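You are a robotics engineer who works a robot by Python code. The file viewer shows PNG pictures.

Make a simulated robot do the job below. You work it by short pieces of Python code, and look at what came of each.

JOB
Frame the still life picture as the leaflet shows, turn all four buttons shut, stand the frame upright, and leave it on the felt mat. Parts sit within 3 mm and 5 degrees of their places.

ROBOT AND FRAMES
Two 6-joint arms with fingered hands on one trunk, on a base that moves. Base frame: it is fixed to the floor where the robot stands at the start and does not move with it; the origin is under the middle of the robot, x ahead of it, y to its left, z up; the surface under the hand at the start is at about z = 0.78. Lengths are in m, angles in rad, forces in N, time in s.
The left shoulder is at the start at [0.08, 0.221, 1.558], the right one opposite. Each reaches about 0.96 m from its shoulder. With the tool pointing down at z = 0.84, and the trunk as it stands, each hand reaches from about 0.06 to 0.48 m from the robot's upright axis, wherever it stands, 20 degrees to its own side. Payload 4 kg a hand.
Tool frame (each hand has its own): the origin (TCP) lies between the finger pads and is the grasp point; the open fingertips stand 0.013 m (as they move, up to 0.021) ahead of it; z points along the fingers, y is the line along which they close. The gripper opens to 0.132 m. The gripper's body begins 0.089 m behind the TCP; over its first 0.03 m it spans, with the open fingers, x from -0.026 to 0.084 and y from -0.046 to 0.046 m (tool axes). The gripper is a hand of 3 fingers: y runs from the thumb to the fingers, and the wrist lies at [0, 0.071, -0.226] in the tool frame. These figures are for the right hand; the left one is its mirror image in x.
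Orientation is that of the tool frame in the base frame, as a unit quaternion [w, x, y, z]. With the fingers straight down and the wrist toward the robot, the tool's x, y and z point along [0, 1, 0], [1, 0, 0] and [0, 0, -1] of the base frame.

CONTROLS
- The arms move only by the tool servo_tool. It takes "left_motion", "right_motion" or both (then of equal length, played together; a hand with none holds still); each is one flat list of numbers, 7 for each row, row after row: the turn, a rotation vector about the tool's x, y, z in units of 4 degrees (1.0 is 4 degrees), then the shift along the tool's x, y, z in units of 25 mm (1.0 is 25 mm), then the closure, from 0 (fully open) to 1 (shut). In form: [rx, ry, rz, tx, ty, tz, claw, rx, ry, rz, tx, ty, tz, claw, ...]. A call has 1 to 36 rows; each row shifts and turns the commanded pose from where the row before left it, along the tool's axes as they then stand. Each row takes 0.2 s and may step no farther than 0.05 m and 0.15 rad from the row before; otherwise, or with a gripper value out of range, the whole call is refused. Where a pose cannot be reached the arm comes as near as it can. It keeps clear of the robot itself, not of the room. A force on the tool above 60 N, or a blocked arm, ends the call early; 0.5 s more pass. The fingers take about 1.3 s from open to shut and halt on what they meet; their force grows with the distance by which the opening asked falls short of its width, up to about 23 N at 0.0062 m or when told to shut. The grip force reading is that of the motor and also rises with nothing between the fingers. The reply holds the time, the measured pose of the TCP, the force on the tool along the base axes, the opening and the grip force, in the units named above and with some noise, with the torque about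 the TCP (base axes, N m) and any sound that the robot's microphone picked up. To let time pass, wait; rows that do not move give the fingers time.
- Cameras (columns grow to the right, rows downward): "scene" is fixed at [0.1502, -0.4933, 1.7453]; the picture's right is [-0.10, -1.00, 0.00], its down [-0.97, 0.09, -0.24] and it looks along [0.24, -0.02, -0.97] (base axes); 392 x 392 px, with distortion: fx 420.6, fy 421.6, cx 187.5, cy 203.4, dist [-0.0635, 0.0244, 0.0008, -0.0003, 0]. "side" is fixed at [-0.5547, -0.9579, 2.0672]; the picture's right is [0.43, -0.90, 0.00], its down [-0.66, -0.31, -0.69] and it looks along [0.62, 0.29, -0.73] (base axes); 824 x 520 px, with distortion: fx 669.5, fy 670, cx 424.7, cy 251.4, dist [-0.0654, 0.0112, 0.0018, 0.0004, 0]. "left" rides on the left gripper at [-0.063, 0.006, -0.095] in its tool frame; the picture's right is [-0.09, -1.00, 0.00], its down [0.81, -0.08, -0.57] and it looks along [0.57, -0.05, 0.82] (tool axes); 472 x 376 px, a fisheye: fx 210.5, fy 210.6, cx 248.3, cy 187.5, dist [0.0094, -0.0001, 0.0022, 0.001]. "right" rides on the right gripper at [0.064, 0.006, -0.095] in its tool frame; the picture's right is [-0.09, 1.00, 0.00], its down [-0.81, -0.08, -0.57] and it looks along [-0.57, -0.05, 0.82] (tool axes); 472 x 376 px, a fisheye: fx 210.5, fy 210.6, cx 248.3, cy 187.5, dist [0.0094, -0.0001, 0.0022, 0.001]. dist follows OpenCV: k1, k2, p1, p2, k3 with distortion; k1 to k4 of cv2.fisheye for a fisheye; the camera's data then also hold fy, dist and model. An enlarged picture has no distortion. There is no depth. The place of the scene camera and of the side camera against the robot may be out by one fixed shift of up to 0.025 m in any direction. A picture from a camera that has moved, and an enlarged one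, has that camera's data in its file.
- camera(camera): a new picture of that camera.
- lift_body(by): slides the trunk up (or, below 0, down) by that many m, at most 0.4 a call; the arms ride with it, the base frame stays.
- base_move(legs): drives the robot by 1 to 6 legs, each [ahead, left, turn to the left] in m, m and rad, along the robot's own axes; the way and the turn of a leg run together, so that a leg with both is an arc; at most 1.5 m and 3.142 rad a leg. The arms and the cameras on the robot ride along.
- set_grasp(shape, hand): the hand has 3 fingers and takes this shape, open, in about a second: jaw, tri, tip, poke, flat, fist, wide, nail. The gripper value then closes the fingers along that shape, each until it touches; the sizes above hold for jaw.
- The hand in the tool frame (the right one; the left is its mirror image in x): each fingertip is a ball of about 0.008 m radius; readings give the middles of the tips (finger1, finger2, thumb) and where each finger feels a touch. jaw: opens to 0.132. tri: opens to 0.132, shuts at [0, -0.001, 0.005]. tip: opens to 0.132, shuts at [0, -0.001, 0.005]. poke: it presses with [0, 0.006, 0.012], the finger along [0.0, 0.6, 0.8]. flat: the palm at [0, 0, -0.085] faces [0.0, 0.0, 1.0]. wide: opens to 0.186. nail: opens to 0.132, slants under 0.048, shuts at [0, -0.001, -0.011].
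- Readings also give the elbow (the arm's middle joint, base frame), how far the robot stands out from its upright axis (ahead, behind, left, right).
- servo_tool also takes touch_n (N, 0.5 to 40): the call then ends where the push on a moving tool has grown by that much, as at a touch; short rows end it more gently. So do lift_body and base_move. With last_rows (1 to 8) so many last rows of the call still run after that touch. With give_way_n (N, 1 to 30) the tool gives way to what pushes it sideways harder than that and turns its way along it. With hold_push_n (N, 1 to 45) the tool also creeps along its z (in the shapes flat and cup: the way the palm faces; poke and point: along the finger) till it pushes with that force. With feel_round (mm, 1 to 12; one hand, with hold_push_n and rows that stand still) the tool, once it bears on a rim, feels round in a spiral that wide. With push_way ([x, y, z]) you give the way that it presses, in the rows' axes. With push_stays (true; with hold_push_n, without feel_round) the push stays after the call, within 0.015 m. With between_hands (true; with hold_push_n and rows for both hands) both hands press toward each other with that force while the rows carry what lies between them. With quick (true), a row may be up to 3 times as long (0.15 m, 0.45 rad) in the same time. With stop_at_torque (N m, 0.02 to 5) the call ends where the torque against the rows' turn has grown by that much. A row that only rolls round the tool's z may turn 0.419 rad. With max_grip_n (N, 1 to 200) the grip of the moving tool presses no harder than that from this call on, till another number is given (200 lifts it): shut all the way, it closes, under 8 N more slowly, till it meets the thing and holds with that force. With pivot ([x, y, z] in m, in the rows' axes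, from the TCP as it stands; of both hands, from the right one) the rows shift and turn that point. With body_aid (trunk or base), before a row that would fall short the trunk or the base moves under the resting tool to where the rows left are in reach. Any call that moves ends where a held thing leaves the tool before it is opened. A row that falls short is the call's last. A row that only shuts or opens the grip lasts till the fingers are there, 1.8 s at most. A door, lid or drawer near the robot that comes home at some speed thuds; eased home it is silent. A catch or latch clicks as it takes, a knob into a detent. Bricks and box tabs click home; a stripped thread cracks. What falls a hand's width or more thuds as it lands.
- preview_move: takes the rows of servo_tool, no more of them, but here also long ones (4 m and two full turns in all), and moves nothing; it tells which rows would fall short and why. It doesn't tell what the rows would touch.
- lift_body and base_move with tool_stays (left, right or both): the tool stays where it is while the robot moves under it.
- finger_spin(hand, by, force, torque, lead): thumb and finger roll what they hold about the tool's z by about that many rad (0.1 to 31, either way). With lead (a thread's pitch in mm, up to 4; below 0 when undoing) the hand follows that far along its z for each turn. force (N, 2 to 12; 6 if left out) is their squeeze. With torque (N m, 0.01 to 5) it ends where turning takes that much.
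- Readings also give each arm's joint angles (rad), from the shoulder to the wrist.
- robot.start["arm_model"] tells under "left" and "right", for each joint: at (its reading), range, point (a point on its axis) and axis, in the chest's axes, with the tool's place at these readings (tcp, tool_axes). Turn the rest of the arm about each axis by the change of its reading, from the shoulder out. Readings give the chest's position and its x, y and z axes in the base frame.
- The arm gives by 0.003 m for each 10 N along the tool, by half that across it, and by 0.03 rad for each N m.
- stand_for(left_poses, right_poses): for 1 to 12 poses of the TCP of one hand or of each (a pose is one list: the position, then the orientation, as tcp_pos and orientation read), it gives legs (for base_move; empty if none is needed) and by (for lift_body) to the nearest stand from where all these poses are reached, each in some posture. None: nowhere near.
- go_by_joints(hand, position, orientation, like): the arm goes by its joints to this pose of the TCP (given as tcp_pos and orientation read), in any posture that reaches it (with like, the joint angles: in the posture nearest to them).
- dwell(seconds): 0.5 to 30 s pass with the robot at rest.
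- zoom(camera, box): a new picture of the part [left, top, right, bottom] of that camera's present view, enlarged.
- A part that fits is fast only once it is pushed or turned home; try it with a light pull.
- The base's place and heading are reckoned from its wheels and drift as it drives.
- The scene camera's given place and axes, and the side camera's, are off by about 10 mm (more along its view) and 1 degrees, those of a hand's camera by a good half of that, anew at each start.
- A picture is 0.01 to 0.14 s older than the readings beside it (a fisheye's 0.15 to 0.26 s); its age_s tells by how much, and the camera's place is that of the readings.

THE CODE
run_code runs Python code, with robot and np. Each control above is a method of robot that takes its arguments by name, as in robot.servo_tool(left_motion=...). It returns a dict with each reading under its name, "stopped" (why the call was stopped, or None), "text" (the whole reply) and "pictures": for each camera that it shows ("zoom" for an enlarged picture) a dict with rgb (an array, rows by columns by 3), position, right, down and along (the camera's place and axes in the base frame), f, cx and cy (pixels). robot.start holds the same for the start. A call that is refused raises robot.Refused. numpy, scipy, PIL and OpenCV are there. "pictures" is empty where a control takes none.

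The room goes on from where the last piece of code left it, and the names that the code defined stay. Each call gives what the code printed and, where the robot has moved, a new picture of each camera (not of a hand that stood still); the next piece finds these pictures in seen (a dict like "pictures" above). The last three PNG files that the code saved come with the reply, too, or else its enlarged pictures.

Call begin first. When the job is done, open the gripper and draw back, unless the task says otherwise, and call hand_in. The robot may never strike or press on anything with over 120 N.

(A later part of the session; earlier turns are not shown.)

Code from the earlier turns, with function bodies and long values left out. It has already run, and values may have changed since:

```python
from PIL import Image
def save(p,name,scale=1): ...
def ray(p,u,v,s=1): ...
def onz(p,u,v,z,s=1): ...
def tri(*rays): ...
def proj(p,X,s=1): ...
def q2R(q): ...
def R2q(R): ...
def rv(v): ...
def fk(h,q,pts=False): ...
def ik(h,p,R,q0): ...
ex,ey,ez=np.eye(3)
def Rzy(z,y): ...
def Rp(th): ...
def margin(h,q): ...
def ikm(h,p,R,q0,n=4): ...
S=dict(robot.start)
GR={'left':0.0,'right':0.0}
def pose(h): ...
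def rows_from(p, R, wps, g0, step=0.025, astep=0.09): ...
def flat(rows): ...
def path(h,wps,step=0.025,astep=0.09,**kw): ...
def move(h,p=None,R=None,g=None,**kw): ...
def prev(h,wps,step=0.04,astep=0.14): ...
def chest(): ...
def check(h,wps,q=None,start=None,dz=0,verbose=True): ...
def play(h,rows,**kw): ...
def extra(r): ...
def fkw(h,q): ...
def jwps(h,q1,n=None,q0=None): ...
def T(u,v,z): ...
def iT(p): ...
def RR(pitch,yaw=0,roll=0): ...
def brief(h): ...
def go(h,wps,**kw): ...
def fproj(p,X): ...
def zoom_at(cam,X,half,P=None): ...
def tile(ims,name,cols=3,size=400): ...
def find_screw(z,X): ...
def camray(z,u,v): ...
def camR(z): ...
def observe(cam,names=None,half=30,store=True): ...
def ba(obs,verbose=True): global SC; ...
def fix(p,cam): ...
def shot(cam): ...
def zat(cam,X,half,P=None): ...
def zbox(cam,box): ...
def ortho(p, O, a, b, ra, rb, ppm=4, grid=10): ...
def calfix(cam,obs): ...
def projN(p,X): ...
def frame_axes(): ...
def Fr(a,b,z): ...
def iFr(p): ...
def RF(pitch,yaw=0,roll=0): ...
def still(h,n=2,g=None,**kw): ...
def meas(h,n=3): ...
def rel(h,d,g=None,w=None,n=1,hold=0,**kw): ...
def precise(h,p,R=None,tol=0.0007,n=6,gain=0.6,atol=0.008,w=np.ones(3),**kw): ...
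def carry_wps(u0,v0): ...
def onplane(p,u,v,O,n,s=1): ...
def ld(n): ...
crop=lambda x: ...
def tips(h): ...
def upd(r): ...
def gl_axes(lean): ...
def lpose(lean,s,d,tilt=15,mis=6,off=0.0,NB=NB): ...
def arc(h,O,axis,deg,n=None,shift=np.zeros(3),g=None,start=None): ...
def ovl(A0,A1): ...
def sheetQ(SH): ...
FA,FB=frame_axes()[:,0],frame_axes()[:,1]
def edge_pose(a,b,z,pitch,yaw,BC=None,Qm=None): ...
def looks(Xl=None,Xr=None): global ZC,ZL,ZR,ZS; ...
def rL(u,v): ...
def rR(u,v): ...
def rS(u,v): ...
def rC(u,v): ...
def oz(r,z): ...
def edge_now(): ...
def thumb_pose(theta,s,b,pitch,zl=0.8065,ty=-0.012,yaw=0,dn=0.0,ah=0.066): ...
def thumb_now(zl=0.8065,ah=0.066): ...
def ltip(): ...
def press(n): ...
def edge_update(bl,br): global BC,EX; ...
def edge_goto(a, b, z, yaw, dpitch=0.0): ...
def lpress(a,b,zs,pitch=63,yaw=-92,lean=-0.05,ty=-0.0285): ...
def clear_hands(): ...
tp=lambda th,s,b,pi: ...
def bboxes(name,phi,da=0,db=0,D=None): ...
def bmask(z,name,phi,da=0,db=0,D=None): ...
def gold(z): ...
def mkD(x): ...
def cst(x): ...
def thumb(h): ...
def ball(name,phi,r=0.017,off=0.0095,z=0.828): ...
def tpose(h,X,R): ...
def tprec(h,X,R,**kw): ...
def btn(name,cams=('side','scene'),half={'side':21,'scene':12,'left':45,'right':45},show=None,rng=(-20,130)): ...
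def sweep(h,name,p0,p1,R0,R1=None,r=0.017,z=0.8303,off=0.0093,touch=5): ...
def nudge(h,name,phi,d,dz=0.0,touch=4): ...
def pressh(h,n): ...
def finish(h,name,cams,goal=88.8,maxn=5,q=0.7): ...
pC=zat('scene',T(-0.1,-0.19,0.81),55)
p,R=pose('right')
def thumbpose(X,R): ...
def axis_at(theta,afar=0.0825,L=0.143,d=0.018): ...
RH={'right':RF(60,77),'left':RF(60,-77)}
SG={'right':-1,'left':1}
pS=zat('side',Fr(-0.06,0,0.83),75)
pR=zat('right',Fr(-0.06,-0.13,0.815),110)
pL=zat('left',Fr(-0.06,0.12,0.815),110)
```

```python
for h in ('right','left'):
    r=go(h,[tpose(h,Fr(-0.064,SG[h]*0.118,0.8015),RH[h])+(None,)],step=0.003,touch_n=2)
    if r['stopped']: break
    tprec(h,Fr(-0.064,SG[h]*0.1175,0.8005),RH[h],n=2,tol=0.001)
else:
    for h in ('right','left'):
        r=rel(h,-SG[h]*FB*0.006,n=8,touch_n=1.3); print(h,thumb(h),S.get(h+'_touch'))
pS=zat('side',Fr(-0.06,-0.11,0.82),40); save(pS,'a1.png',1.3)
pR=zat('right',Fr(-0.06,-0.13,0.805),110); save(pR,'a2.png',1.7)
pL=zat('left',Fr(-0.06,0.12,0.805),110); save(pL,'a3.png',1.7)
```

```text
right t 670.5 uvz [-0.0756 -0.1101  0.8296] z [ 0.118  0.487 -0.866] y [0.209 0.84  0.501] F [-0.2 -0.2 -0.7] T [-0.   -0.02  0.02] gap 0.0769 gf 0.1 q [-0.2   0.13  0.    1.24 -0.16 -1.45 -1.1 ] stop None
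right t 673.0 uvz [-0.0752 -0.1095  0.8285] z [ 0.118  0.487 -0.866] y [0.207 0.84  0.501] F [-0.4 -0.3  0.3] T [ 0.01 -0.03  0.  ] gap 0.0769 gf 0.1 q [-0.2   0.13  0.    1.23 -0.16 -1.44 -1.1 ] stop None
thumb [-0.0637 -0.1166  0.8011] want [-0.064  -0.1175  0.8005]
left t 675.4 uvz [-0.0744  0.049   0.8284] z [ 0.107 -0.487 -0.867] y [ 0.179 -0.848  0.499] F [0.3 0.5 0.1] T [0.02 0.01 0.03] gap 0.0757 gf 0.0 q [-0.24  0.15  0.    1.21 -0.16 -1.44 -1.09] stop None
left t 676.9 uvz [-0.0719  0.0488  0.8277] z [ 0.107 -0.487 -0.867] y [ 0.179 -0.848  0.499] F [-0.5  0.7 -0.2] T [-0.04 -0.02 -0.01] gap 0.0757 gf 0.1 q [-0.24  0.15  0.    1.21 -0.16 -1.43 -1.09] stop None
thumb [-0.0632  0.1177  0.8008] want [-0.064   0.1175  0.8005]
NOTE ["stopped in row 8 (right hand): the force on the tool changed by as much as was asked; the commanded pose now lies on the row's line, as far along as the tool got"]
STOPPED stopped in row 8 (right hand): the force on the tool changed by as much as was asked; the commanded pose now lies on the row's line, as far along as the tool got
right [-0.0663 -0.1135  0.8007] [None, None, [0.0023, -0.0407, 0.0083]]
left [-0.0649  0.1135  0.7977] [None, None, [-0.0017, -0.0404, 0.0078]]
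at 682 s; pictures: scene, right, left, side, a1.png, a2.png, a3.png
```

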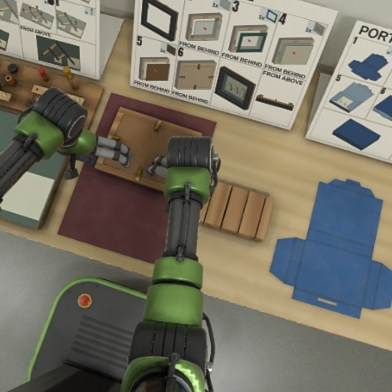

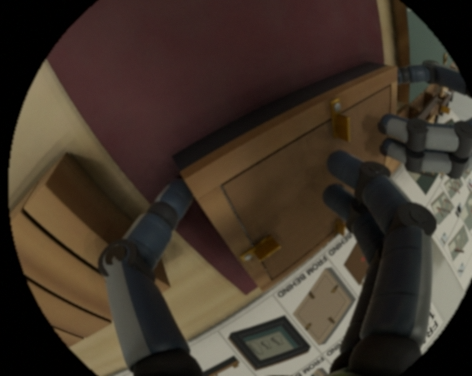

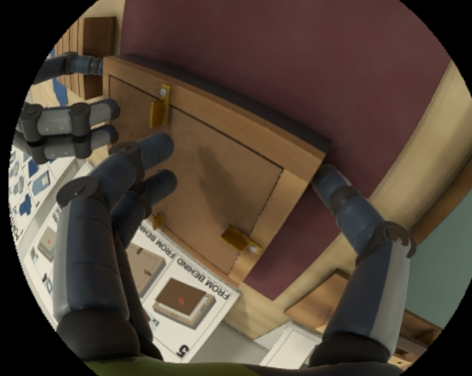

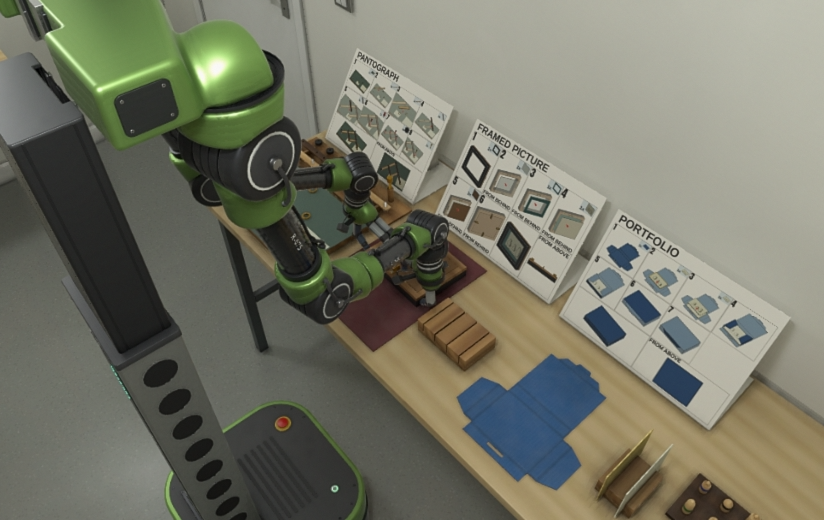

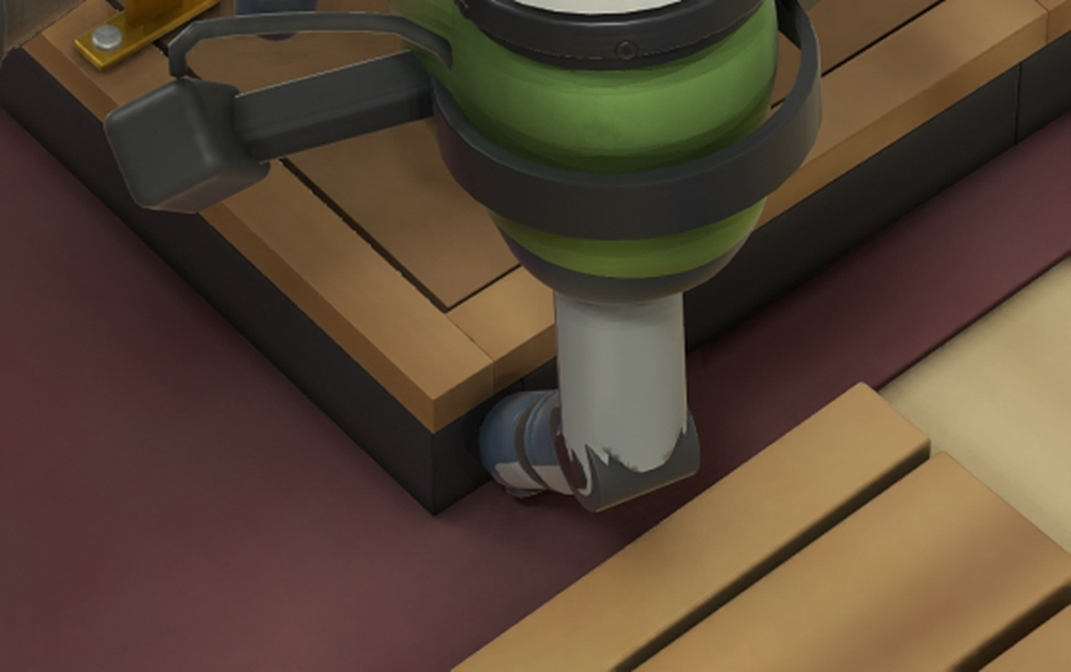

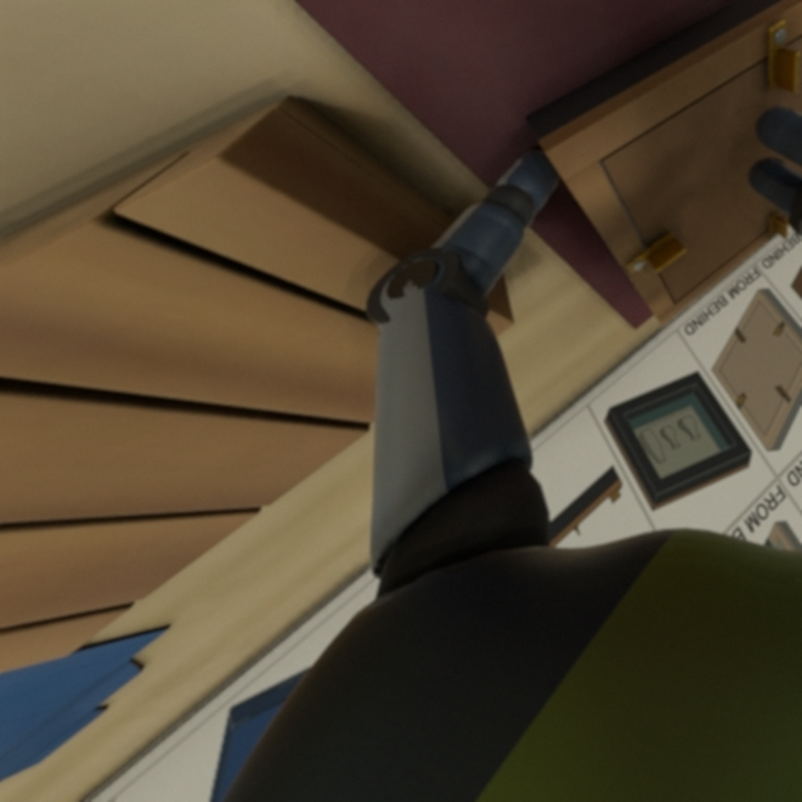

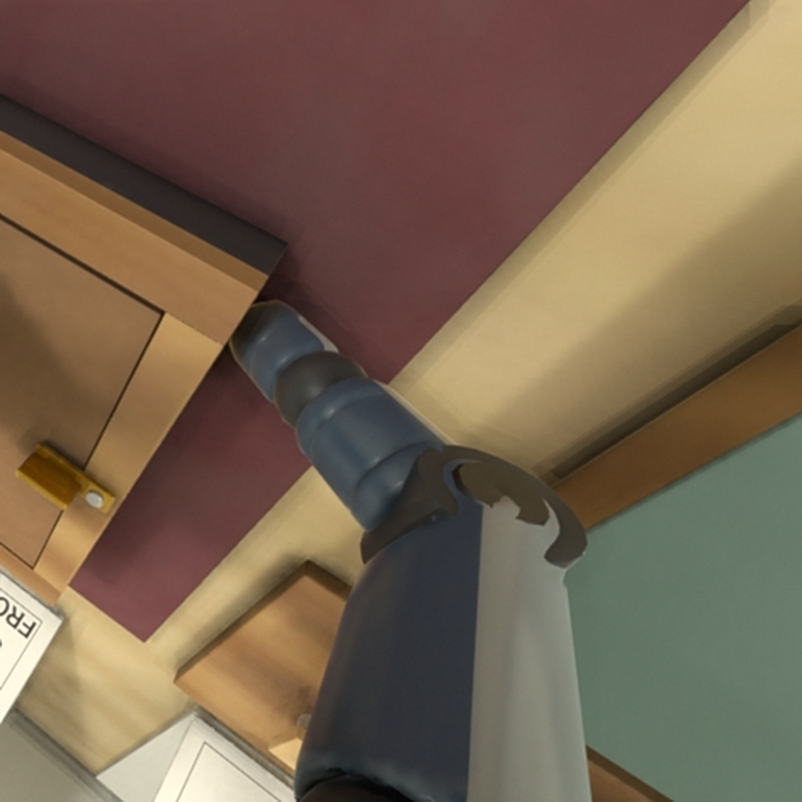

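```python
def both(ds,n=10,**kw):
    m={}
    for h in ('right','left'):
        p,R=pose(h); m[h+'_motion']=flat([[0,0,0]+list(R.T@np.array(d)/0.025)+[GR[h]] for d in ds])
    if n: kw=dict(kw,hold_push_n=n,between_hands=True)
    r=upd(robot.servo_tool(**m,**kw))
    ex_=extra(r)
    if ex_: print('NOTE',ex_)
    if r['stopped']: print('STOPPED',r['stopped'])
    rep(); return r
def rep():
    for h in ('right','left'):
        f=S.get(h+'_mean force') or S[h+'_contact_force']
        print(' ',h,'t',S['clock'],'thumb',thumb(h),'F',(frame_axes().T@np.array(f)).round(1),'tip',S[h+'_fingertips'][2],'touch',S.get(h+'_touch'))
Z3=np.zeros(3)
r=both([Z3]*8,10)
print(r['text'][:2500])
```

```text
right t 684.1 thumb [-0.0657 -0.1107  0.7994] F [ 0.7 -6.5  1.3] tip [0.0005, -0.0498, 0.0042] touch [None, None, [0.001, -0.044, 0.0071]]
  left t 684.1 thumb [-0.0654  0.112   0.7998] F [0.7 6.5 1. ] tip [0.0, -0.0499, 0.0041] touch [None, None, [-0.0009, -0.0443, 0.0063]]
clock: 684.1
left_tcp_pos: [0.4752, -0.3608, 0.8276]
left_orientation: [0.25, 0.963, -0.097, -0.022]
left_contact_force: [3.8, 9.6, 1.2]
left_mean force: [3.29, 5.7, 1.03]
left_ft_torque: [0.27, -0.16, -0.12]
left_finger_gap: 0.078
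left_grasp_force: 0.1
left_shape: jaw
left_fingertips: [[-0.0123, 0.0463, 0.0047], [0.0112, 0.0466, 0.0051], [0.0, -0.0499, 0.0041]]
left_touch: [-, -, [-0.0009, -0.0443, 0.0063]]
left_joint angles: [-0.265, 0.159, 0.0, 1.197, -0.175, -1.44, -1.066]
left_elbow: [0.2277, -0.1081, 1.1691]
right_tcp_pos: [0.4171, -0.4902, 0.8274]
right_orientation: [0.08, 0.308, 0.917, 0.24]
right_contact_force: [-3.1, -9.9, 1.1]
right_mean force: [-1.98, -6.19, 1.28]
right_ft_torque: [-0.3, 0.14, 0.15]
right_finger_gap: 0.0786
right_grasp_force: 0.0
right_shape: jaw
right_fingertips: [[0.0126, 0.0459, 0.0046], [-0.012, 0.0457, 0.0057], [0.0005, -0.0498, 0.0042]]
right_touch: [-, -, [0.001, -0.044, 0.0071]]
right_joint angles: [-0.23, 0.136, 0.0, 1.229, -0.168, -1.449, -1.073]
right_elbow: [0.0626, -0.4713, 1.1676]
left joints allow a turn about the tool's z of: [1.571, -4.363]
right joints allow a turn about the tool's z of: [4.363, -1.571]
trunk travel left (down, up): [-0.786, 0.054]
robot x, y, heading: [-0.0076, -0.222, -0.407]
stands out: [0.541, 0.29, 0.309, 0.307]
chest position: [-0.0063, -0.2223, 1.5339]
chest axes: [[0.9179, -0.3969, -0.0023], [0.3969, 0.9179, 0.0], [0.0021, -0.0009, 1.0]]
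at 684 s; pictures: scene, right, side
```

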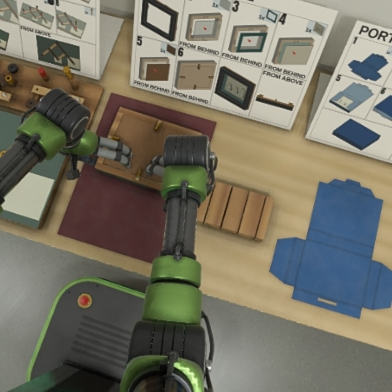

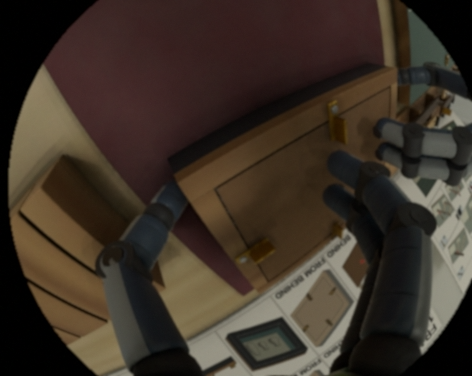

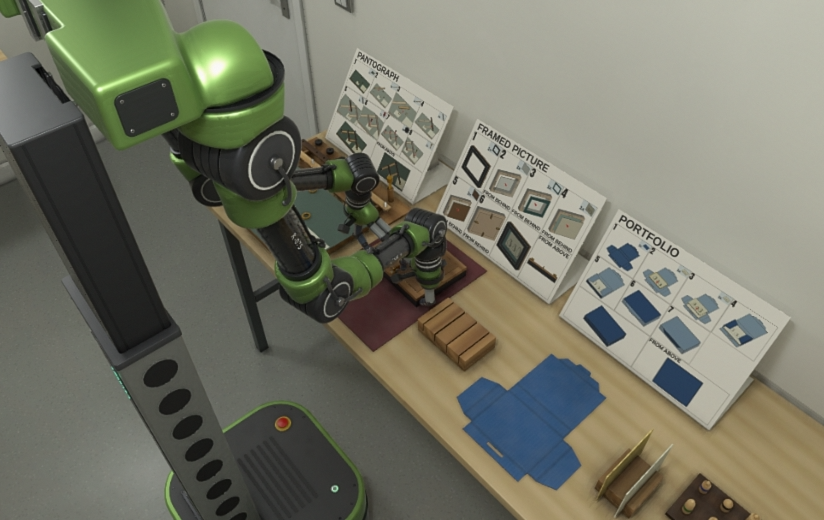

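```python
both([Z3]*3+[ez*0.002+FA*0.0003]*10+[Z3]*3,12)
A0=zat('side',Fr(-0.06,-0.11,0.83),40); R0=zat('right',Fr(-0.07,-0.105,0.82),50)
both([Z3]*12,12)
A1=zat('side',Fr(-0.06,-0.11,0.83),40); R1=zat('right',Fr(-0.07,-0.105,0.82),50); L1=zat('left',Fr(-0.07,0.105,0.82),50)
Image.fromarray(ovl(A0,A1).astype(np.uint8)).save('a1.png'); tile([R0['rgb'],R1['rgb'],L1['rgb']],'a2.png',cols=3,size=450)
save(A1,'a3.png',1.3)
```

```text
right t 687.8 thumb [-0.0627 -0.1137  0.8198] F [ -0.2 -13.1  -1.3] tip [-0.0009, -0.0483, 0.0034] touch [None, None, [0.001, -0.0416, 0.007]]
  left t 687.8 thumb [-0.0607  0.1095  0.8188] F [ 0.1 13.2 -1.2] tip [0.0001, -0.0462, 0.005] touch [None, None, [-0.0009, -0.0414, 0.0068]]
  right t 690.4 thumb [-0.0629 -0.1134  0.8194] F [ -0.5 -12.4  -1.3] tip [-0.0009, -0.0483, 0.0034] touch [None, None, [0.001, -0.0422, 0.0063]]
  left t 690.4 thumb [-0.0609  0.1098  0.8188] F [ 0.3 11.7 -1.4] tip [0.0007, -0.0471, 0.0042] touch [None, None, [-0.0009, -0.0422, 0.0068]]
at 690 s; pictures: scene, right, left, side, a1.png, a2.png, a3.png
```

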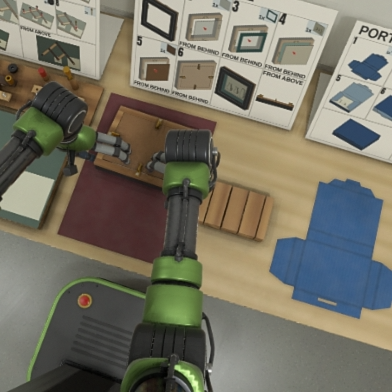

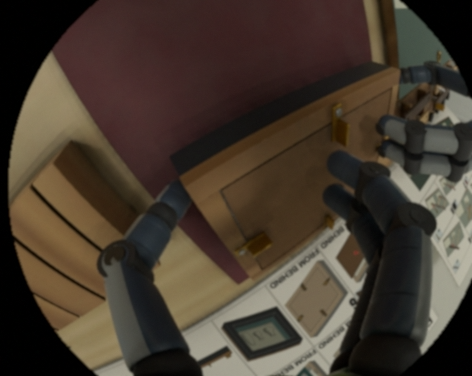

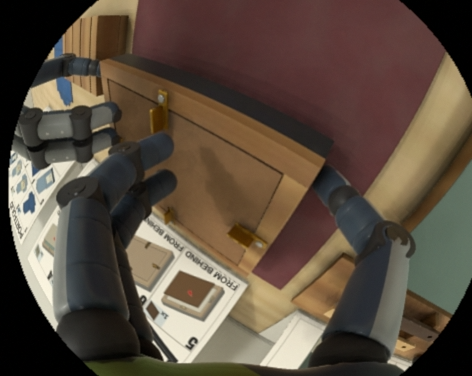

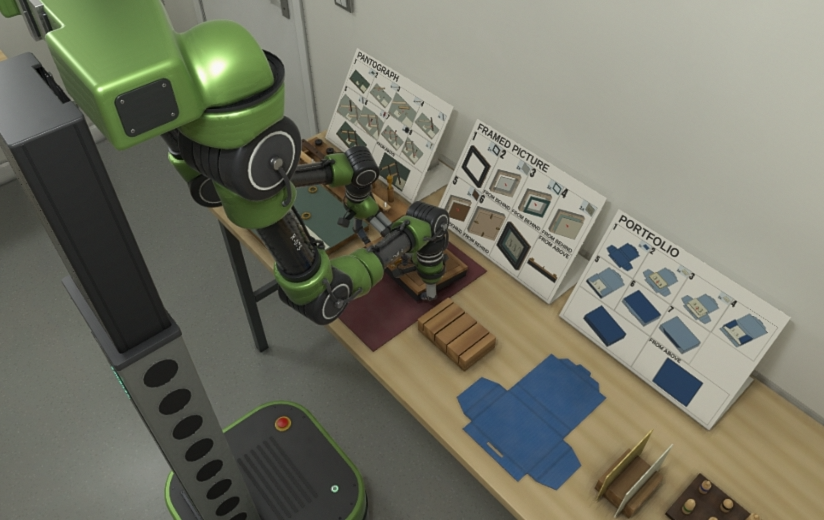

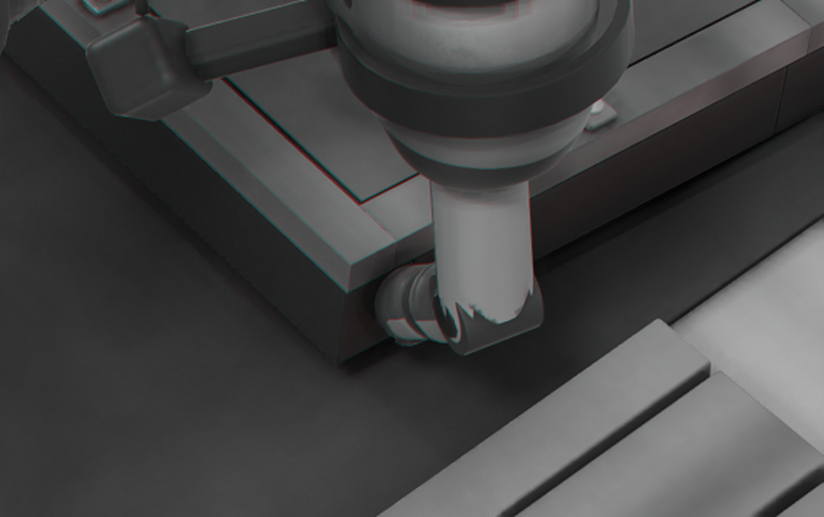

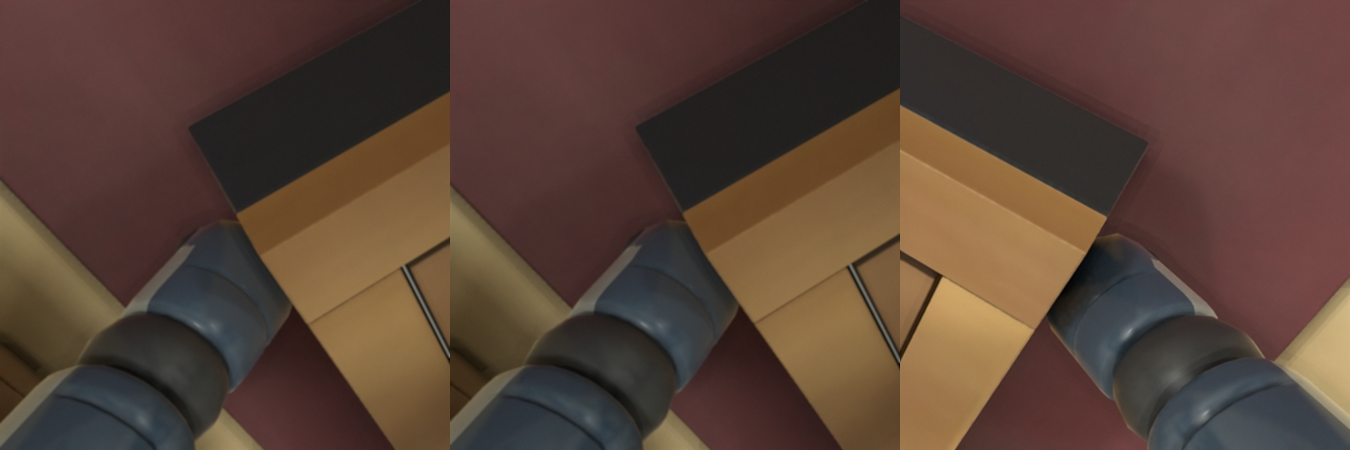

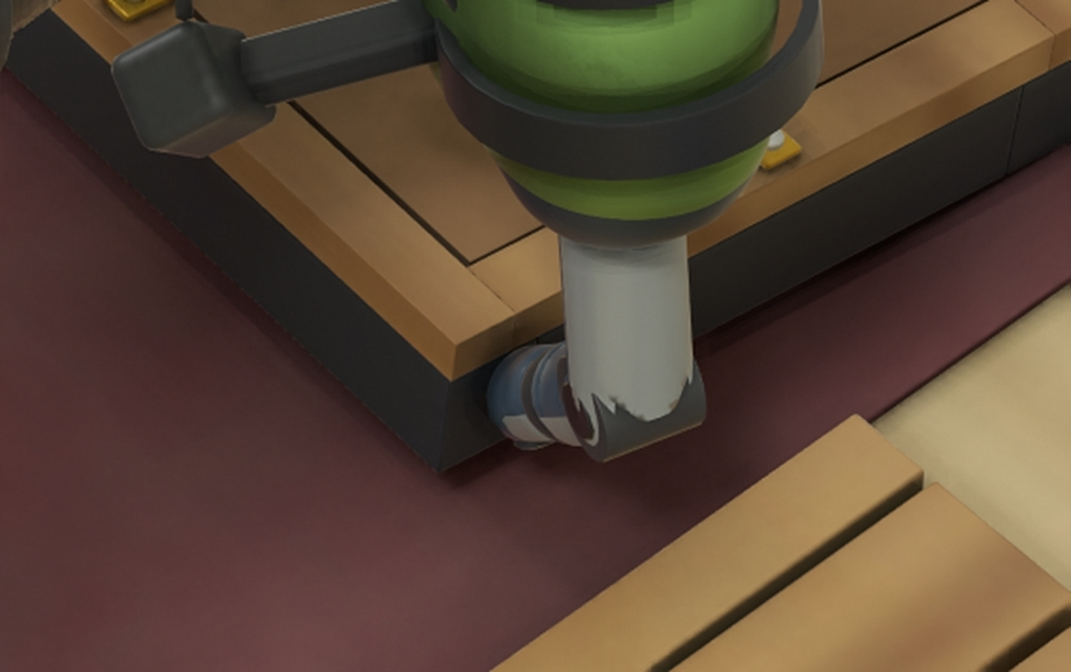

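```python
both([ez*0.002]*5+[-FA*0.002]*2+[-FA*0.0042+FB*0.0004]*20+[-FA*0.002]+[Z3]*3,12)
A1=zat('side',Fr(-0.10,-0.06,0.83),70); save(A1,'a3.png',1.4)
R1=zat('right',Fr(-0.16,-0.097,0.83),50); L1=zat('left',Fr(-0.16,0.113,0.83),50); tile([R1['rgb'],L1['rgb']],'a2.png',cols=2,size=450)
```

```text
right t 696.8 thumb [-0.1531 -0.1048  0.8297] F [ -0.3 -11.4  -1.1] tip [-0.0009, -0.0483, 0.0034] touch [None, None, [0.0008, -0.0416, 0.0067]]
  left t 696.8 thumb [-0.1514  0.1193  0.8284] F [ 0.2 11.7 -1.5] tip [0.0007, -0.0471, 0.0042] touch [None, None, [-0.0012, -0.042, 0.0069]]
at 697 s; pictures: scene, right, left, side, a3.png, a2.png
```

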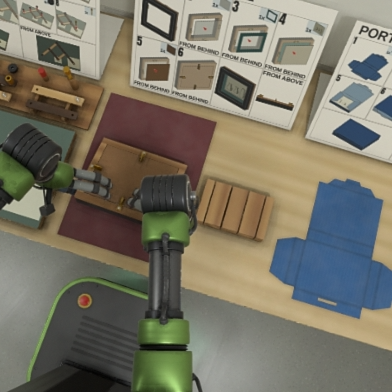

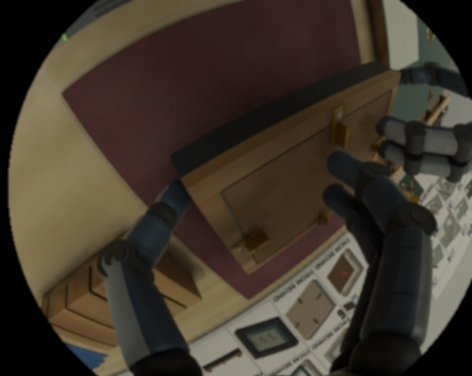

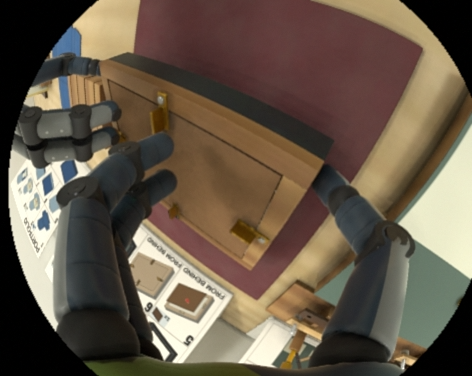

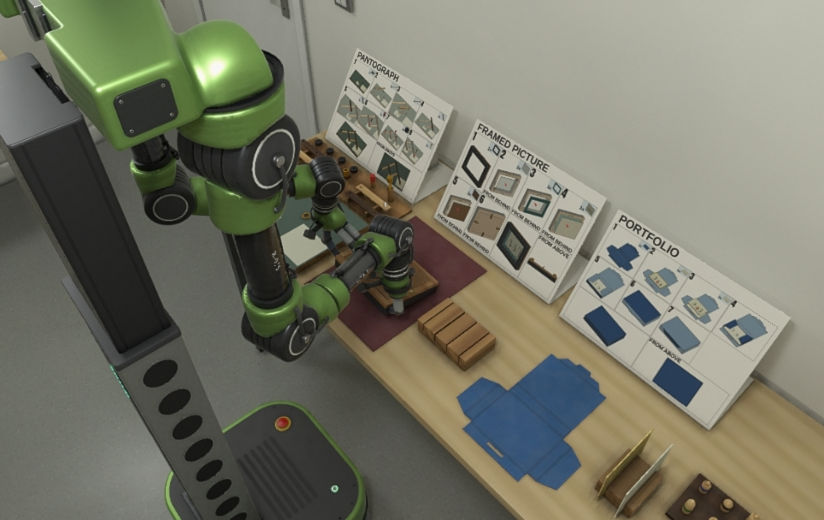

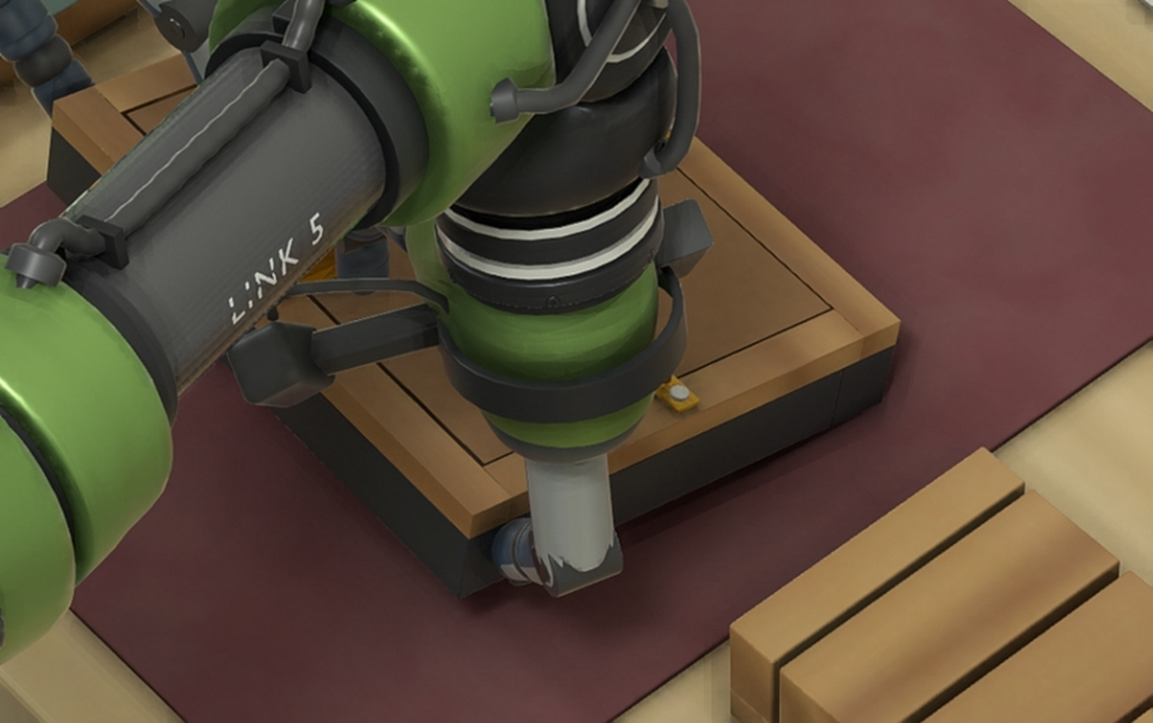

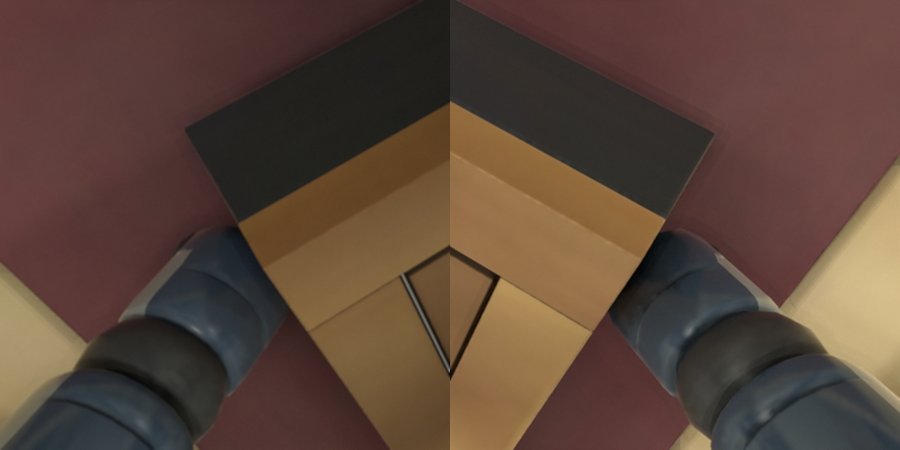

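```python
Lx,dx=0.148,0.0185
def axis_now():
    return (thumb('right')+thumb('left'))/2
c=axis_now(); rad=np.hypot(Lx,dx); th=np.degrees(np.arcsin((c[2]-0.781)/rad)-np.arctan2(dx,Lx)); AF=c[0]+Lx*np.cos(np.radians(th))-dx*np.sin(np.radians(th)); print(th,AF)
def swing(t0,t1,n):
    P=[axis_at(t,AF,Lx,dx) for t in np.linspace(t0,t1,n+1)]
    return [FA*(P[i+1][0]-P[i][0])+ez*(P[i+1][1]-P[i][1]) for i in range(n)]
for h in ('right','left'):
    p,R=pose(h); cs=np.cumsum(swing(th,90,4),axis=0); check(h,[(p+d,R,None) for d in cs])
both(swing(th,50,26)+[Z3]*2,12)
A1=zat('side',Fr(-0.06,-0.03,0.85),80); save(A1,'a3.png',1.4)
c=axis_now();print(c,axis_at(50,AF,Lx,dx))
R1=zat('right',Fr(c[0]-0.005,c[1]-0.105,c[2]),50); L1=zat('left',Fr(c[0]-0.005,c[1]+0.105,c[2]),50); tile([R1['rgb'],L1['rgb']],'a2.png',cols=2,size=450)
```

```text
11.675243409465176 -0.01108282302007169
  chk right [ 0.36  -0.459  0.901] [-0.28 -0.06  0.    1.66 -0.16 -1.7  -1.06] err 0.0 margin 0.31 jump 0.06
  chk right [ 0.395 -0.474  0.935] [-0.26  0.04  0.    1.66 -0.17 -1.78 -1.1 ] err 0.0 margin 0.22 jump 0.05
  chk right [ 0.438 -0.494  0.954] [-0.23  0.16  0.    1.56 -0.17 -1.81 -1.14] err 0.0 margin 0.2 jump 0.06
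  chk right [ 0.484 -0.514  0.956] [-0.2   0.3   0.    1.38 -0.17 -1.76 -1.15] err 0.0 margin 0.22 jump 0.09
  chk left [ 0.422 -0.326  0.9  ] [-0.28 -0.05  0.    1.65 -0.17 -1.69 -1.09] err 0.0 margin 0.32 jump 0.06
  chk left [ 0.456 -0.342  0.933] [-0.26  0.05  0.    1.64 -0.18 -1.77 -1.13] err 0.0 margin 0.24 jump 0.05
  chk left [ 0.499 -0.361  0.953] [-0.23  0.17  0.    1.55 -0.18 -1.79 -1.16] err 0.0 margin 0.21 jump 0.06
  chk left [ 0.545 -0.382  0.955] [-0.21  0.31  0.    1.36 -0.18 -1.75 -1.17] err 0.0 margin 0.24 jump 0.1
  right t 702.7 thumb [-0.0933 -0.1046  0.9072] F [  0.1 -12.2  -1.2] tip [-0.0009, -0.0483, 0.0034] touch [None, None, [0.0012, -0.0417, 0.007]]
  left t 702.7 thumb [-0.0904  0.1188  0.906 ] F [-0.5 12.9 -0.2] tip [0.0007, -0.0471, 0.0042] touch [None, None, [-0.0006, -0.0421, 0.0069]]
[-0.0919  0.0071  0.9066] (np.float64(-0.09204356705597841), np.float64(0.9062661483608098))
at 703 s; pictures: scene, right, left, side, a3.png, a2.png
```

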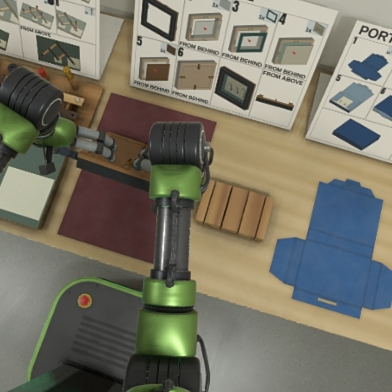

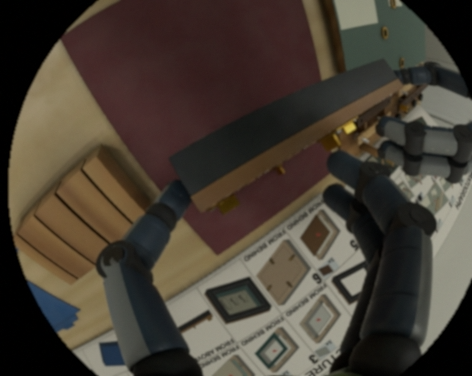

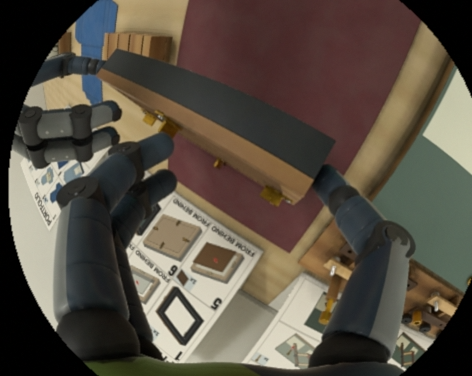

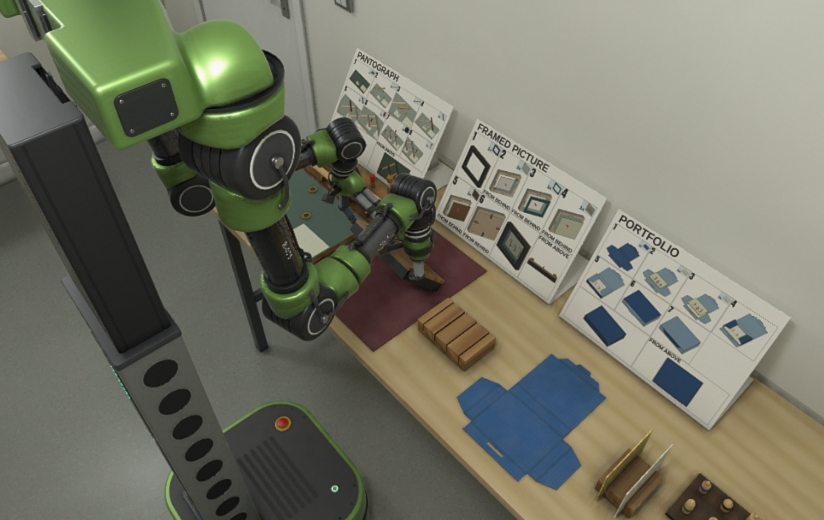

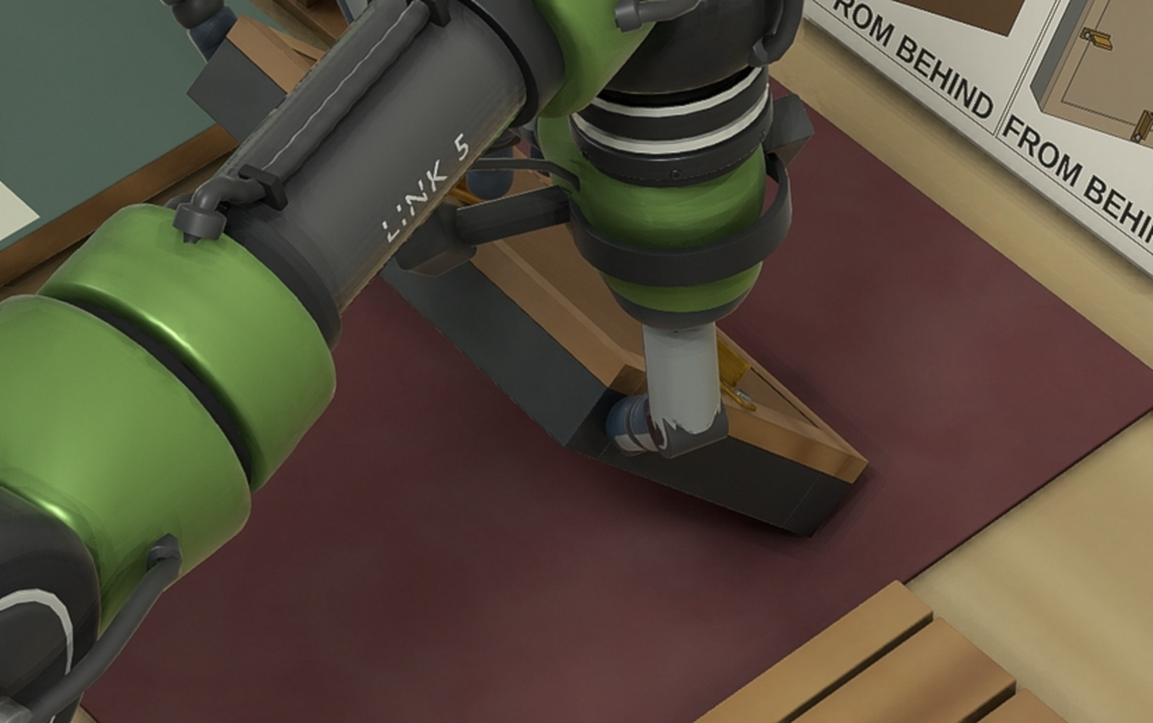

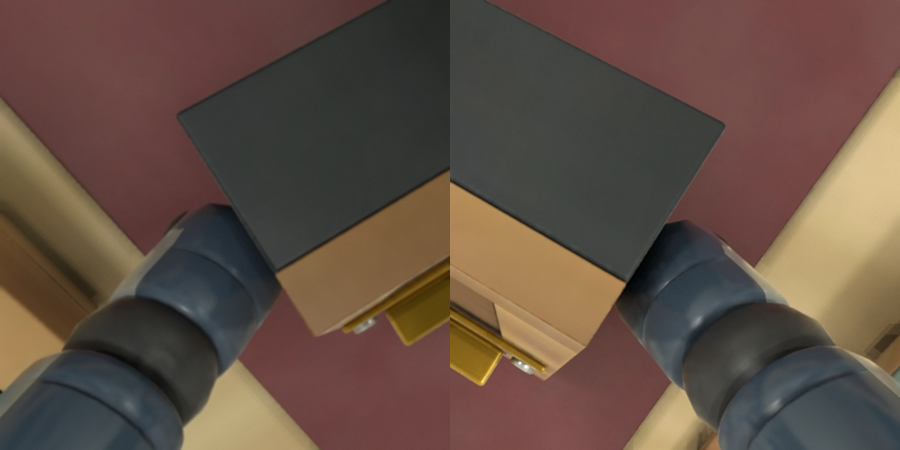

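```python
def side_pt(z,u,v,s,b): return iFr(onplane(z,u,v,Fr(0,b,0),FB,s))
fb=side_pt(A1,810,537,1.4,-0.098); ft=side_pt(A1,566,445,1.4,-0.098); bb=side_pt(A1,868,461,1.4,-0.098)
print(fb,ft,bb,'theta',np.degrees(np.arctan2(ft[2]-fb[2],fb[0]-ft[0])),np.linalg.norm(ft-fb),np.linalg.norm(bb-fb))
both([d-ez*0.0005/22 for d in swing(50,78,22)]+[Z3]*3,12)
A1=zat('side',Fr(-0.02,-0.05,0.86),70); save(A1,'a3.png',1.5)
c=axis_now();print(c,axis_at(78,AF,Lx,dx))
R1=zat('right',Fr(c[0]-0.005,c[1]-0.105,c[2]),50); L1=zat('left',Fr(c[0]-0.005,c[1]+0.105,c[2]),50); tile([R1['rgb'],L1['rgb']],'a2.png',cols=2,size=450)
```

```text
[-0.0115 -0.098   0.7851] [-0.1184 -0.098   0.9099] [ 0.0146 -0.098   0.8065] theta 49.40662229263236 0.1642956676556934 0.03368818316814397
  right t 708.1 thumb [-0.024  -0.1047  0.9315] F [ -0.1 -11.6  -0. ] tip [-0.0009, -0.0483, 0.0034] touch [None, None, [0.0014, -0.0422, 0.0073]]
  left t 708.1 thumb [-0.0219  0.1185  0.9294] F [-0.2 10.6  1.5] tip [0.0007, -0.0471, 0.0042] touch [None, None, [-0.0015, -0.042, 0.0069]]
[-0.0229  0.0069  0.9304] (np.float64(-0.023758022647524683), np.float64(0.9296122111887318))
at 708 s; pictures: scene, right, left, side, a3.png, a2.png
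```

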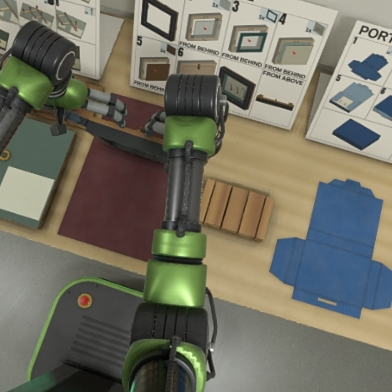

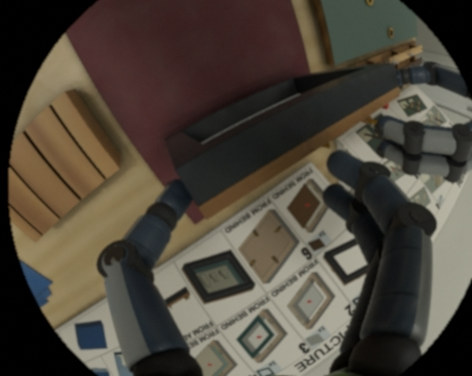

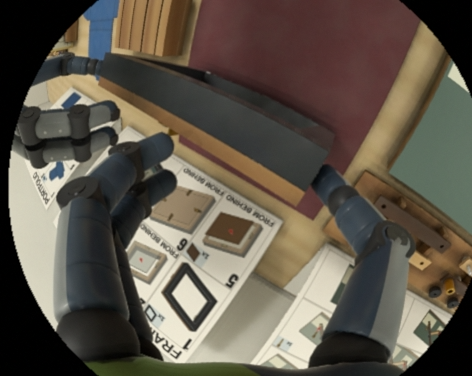

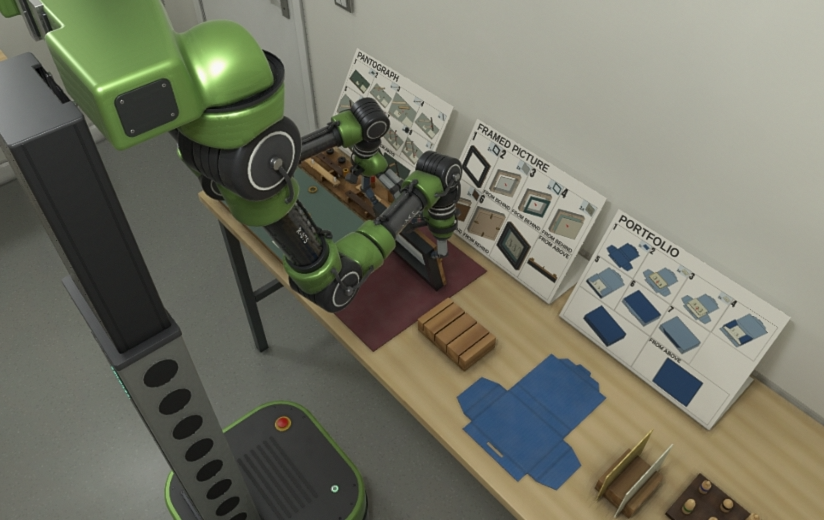

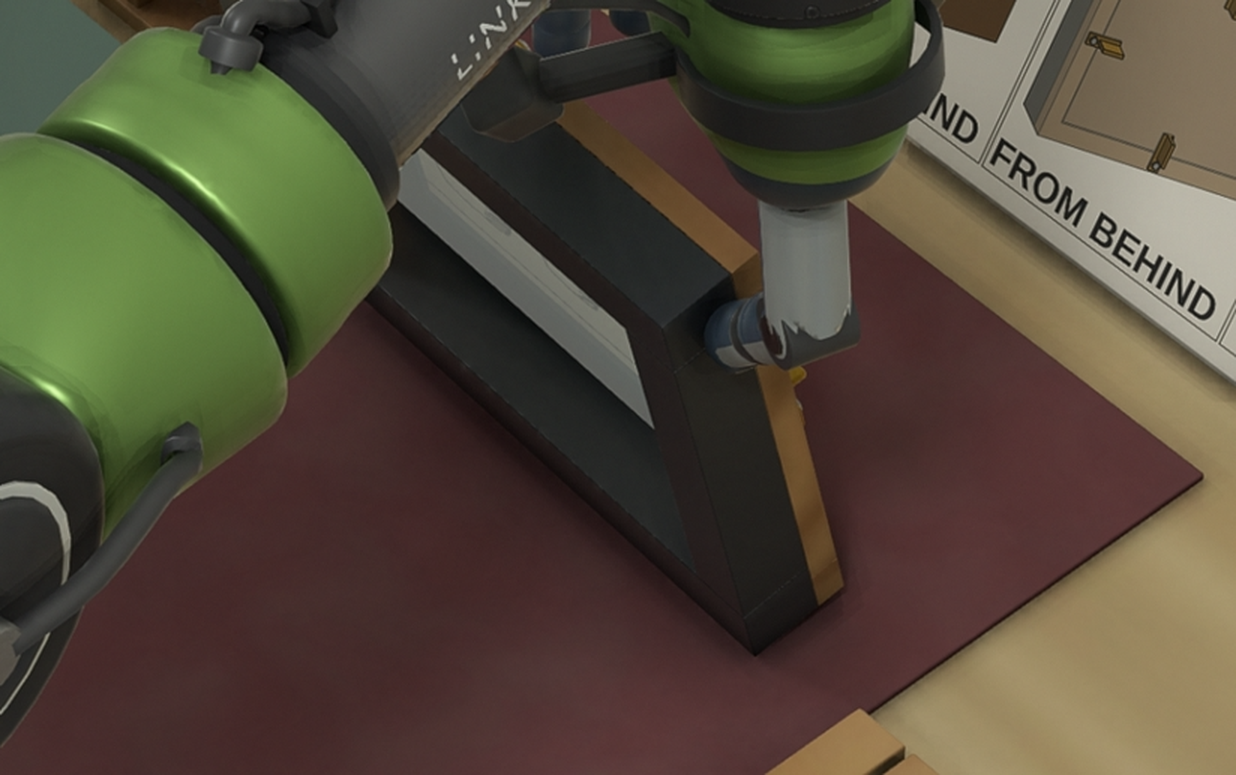

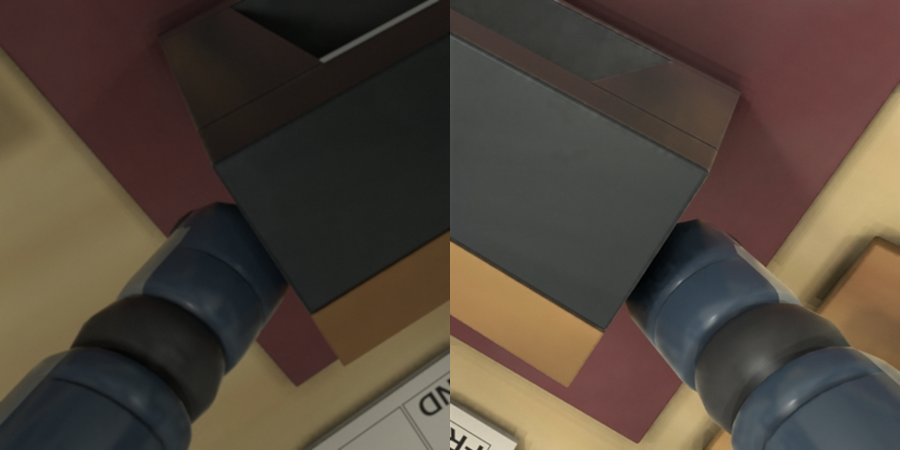

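```python
fb=side_pt(A1,755,655,1.5,-0.098); ft=side_pt(A1,663,327,1.5,-0.098); bb=side_pt(A1,843,585,1.5,-0.098)
th=np.degrees(np.arctan2(ft[2]-fb[2],fb[0]-ft[0])); print(fb,ft,bb,'theta',th,np.linalg.norm(ft-fb),np.linalg.norm(bb-fb))
th=float(np.clip(th,75,80))
both(swing(th,89,16)+[Z3]*4,12)
A1=zat('side',Fr(0.0,-0.05,0.86),70); save(A1,'a3.png',1.5)
c=axis_now();print(c)
```

```text
[-0.0108 -0.098   0.7847] [-0.0474 -0.098   0.9446] [ 0.0224 -0.098   0.791 ] theta 77.08730706776227 0.16398819653254387 0.03376176362779112
  right t 712.3 thumb [ 0.0055 -0.1028  0.9295] F [ -0.5 -12.6   1. ] tip [0.0001, -0.0484, 0.0058] touch [None, None, [0.0008, -0.0413, 0.0079]]
  left t 712.3 thumb [0.0087 0.1188 0.9297] F [ 0.7 11.5  0.2] tip [0.0007, -0.0471, 0.0042] touch [None, None, [-0.001, -0.0421, 0.0069]]
[0.0071 0.008  0.9296]
at 712 s; pictures: scene, right, left, side, a3.png
```

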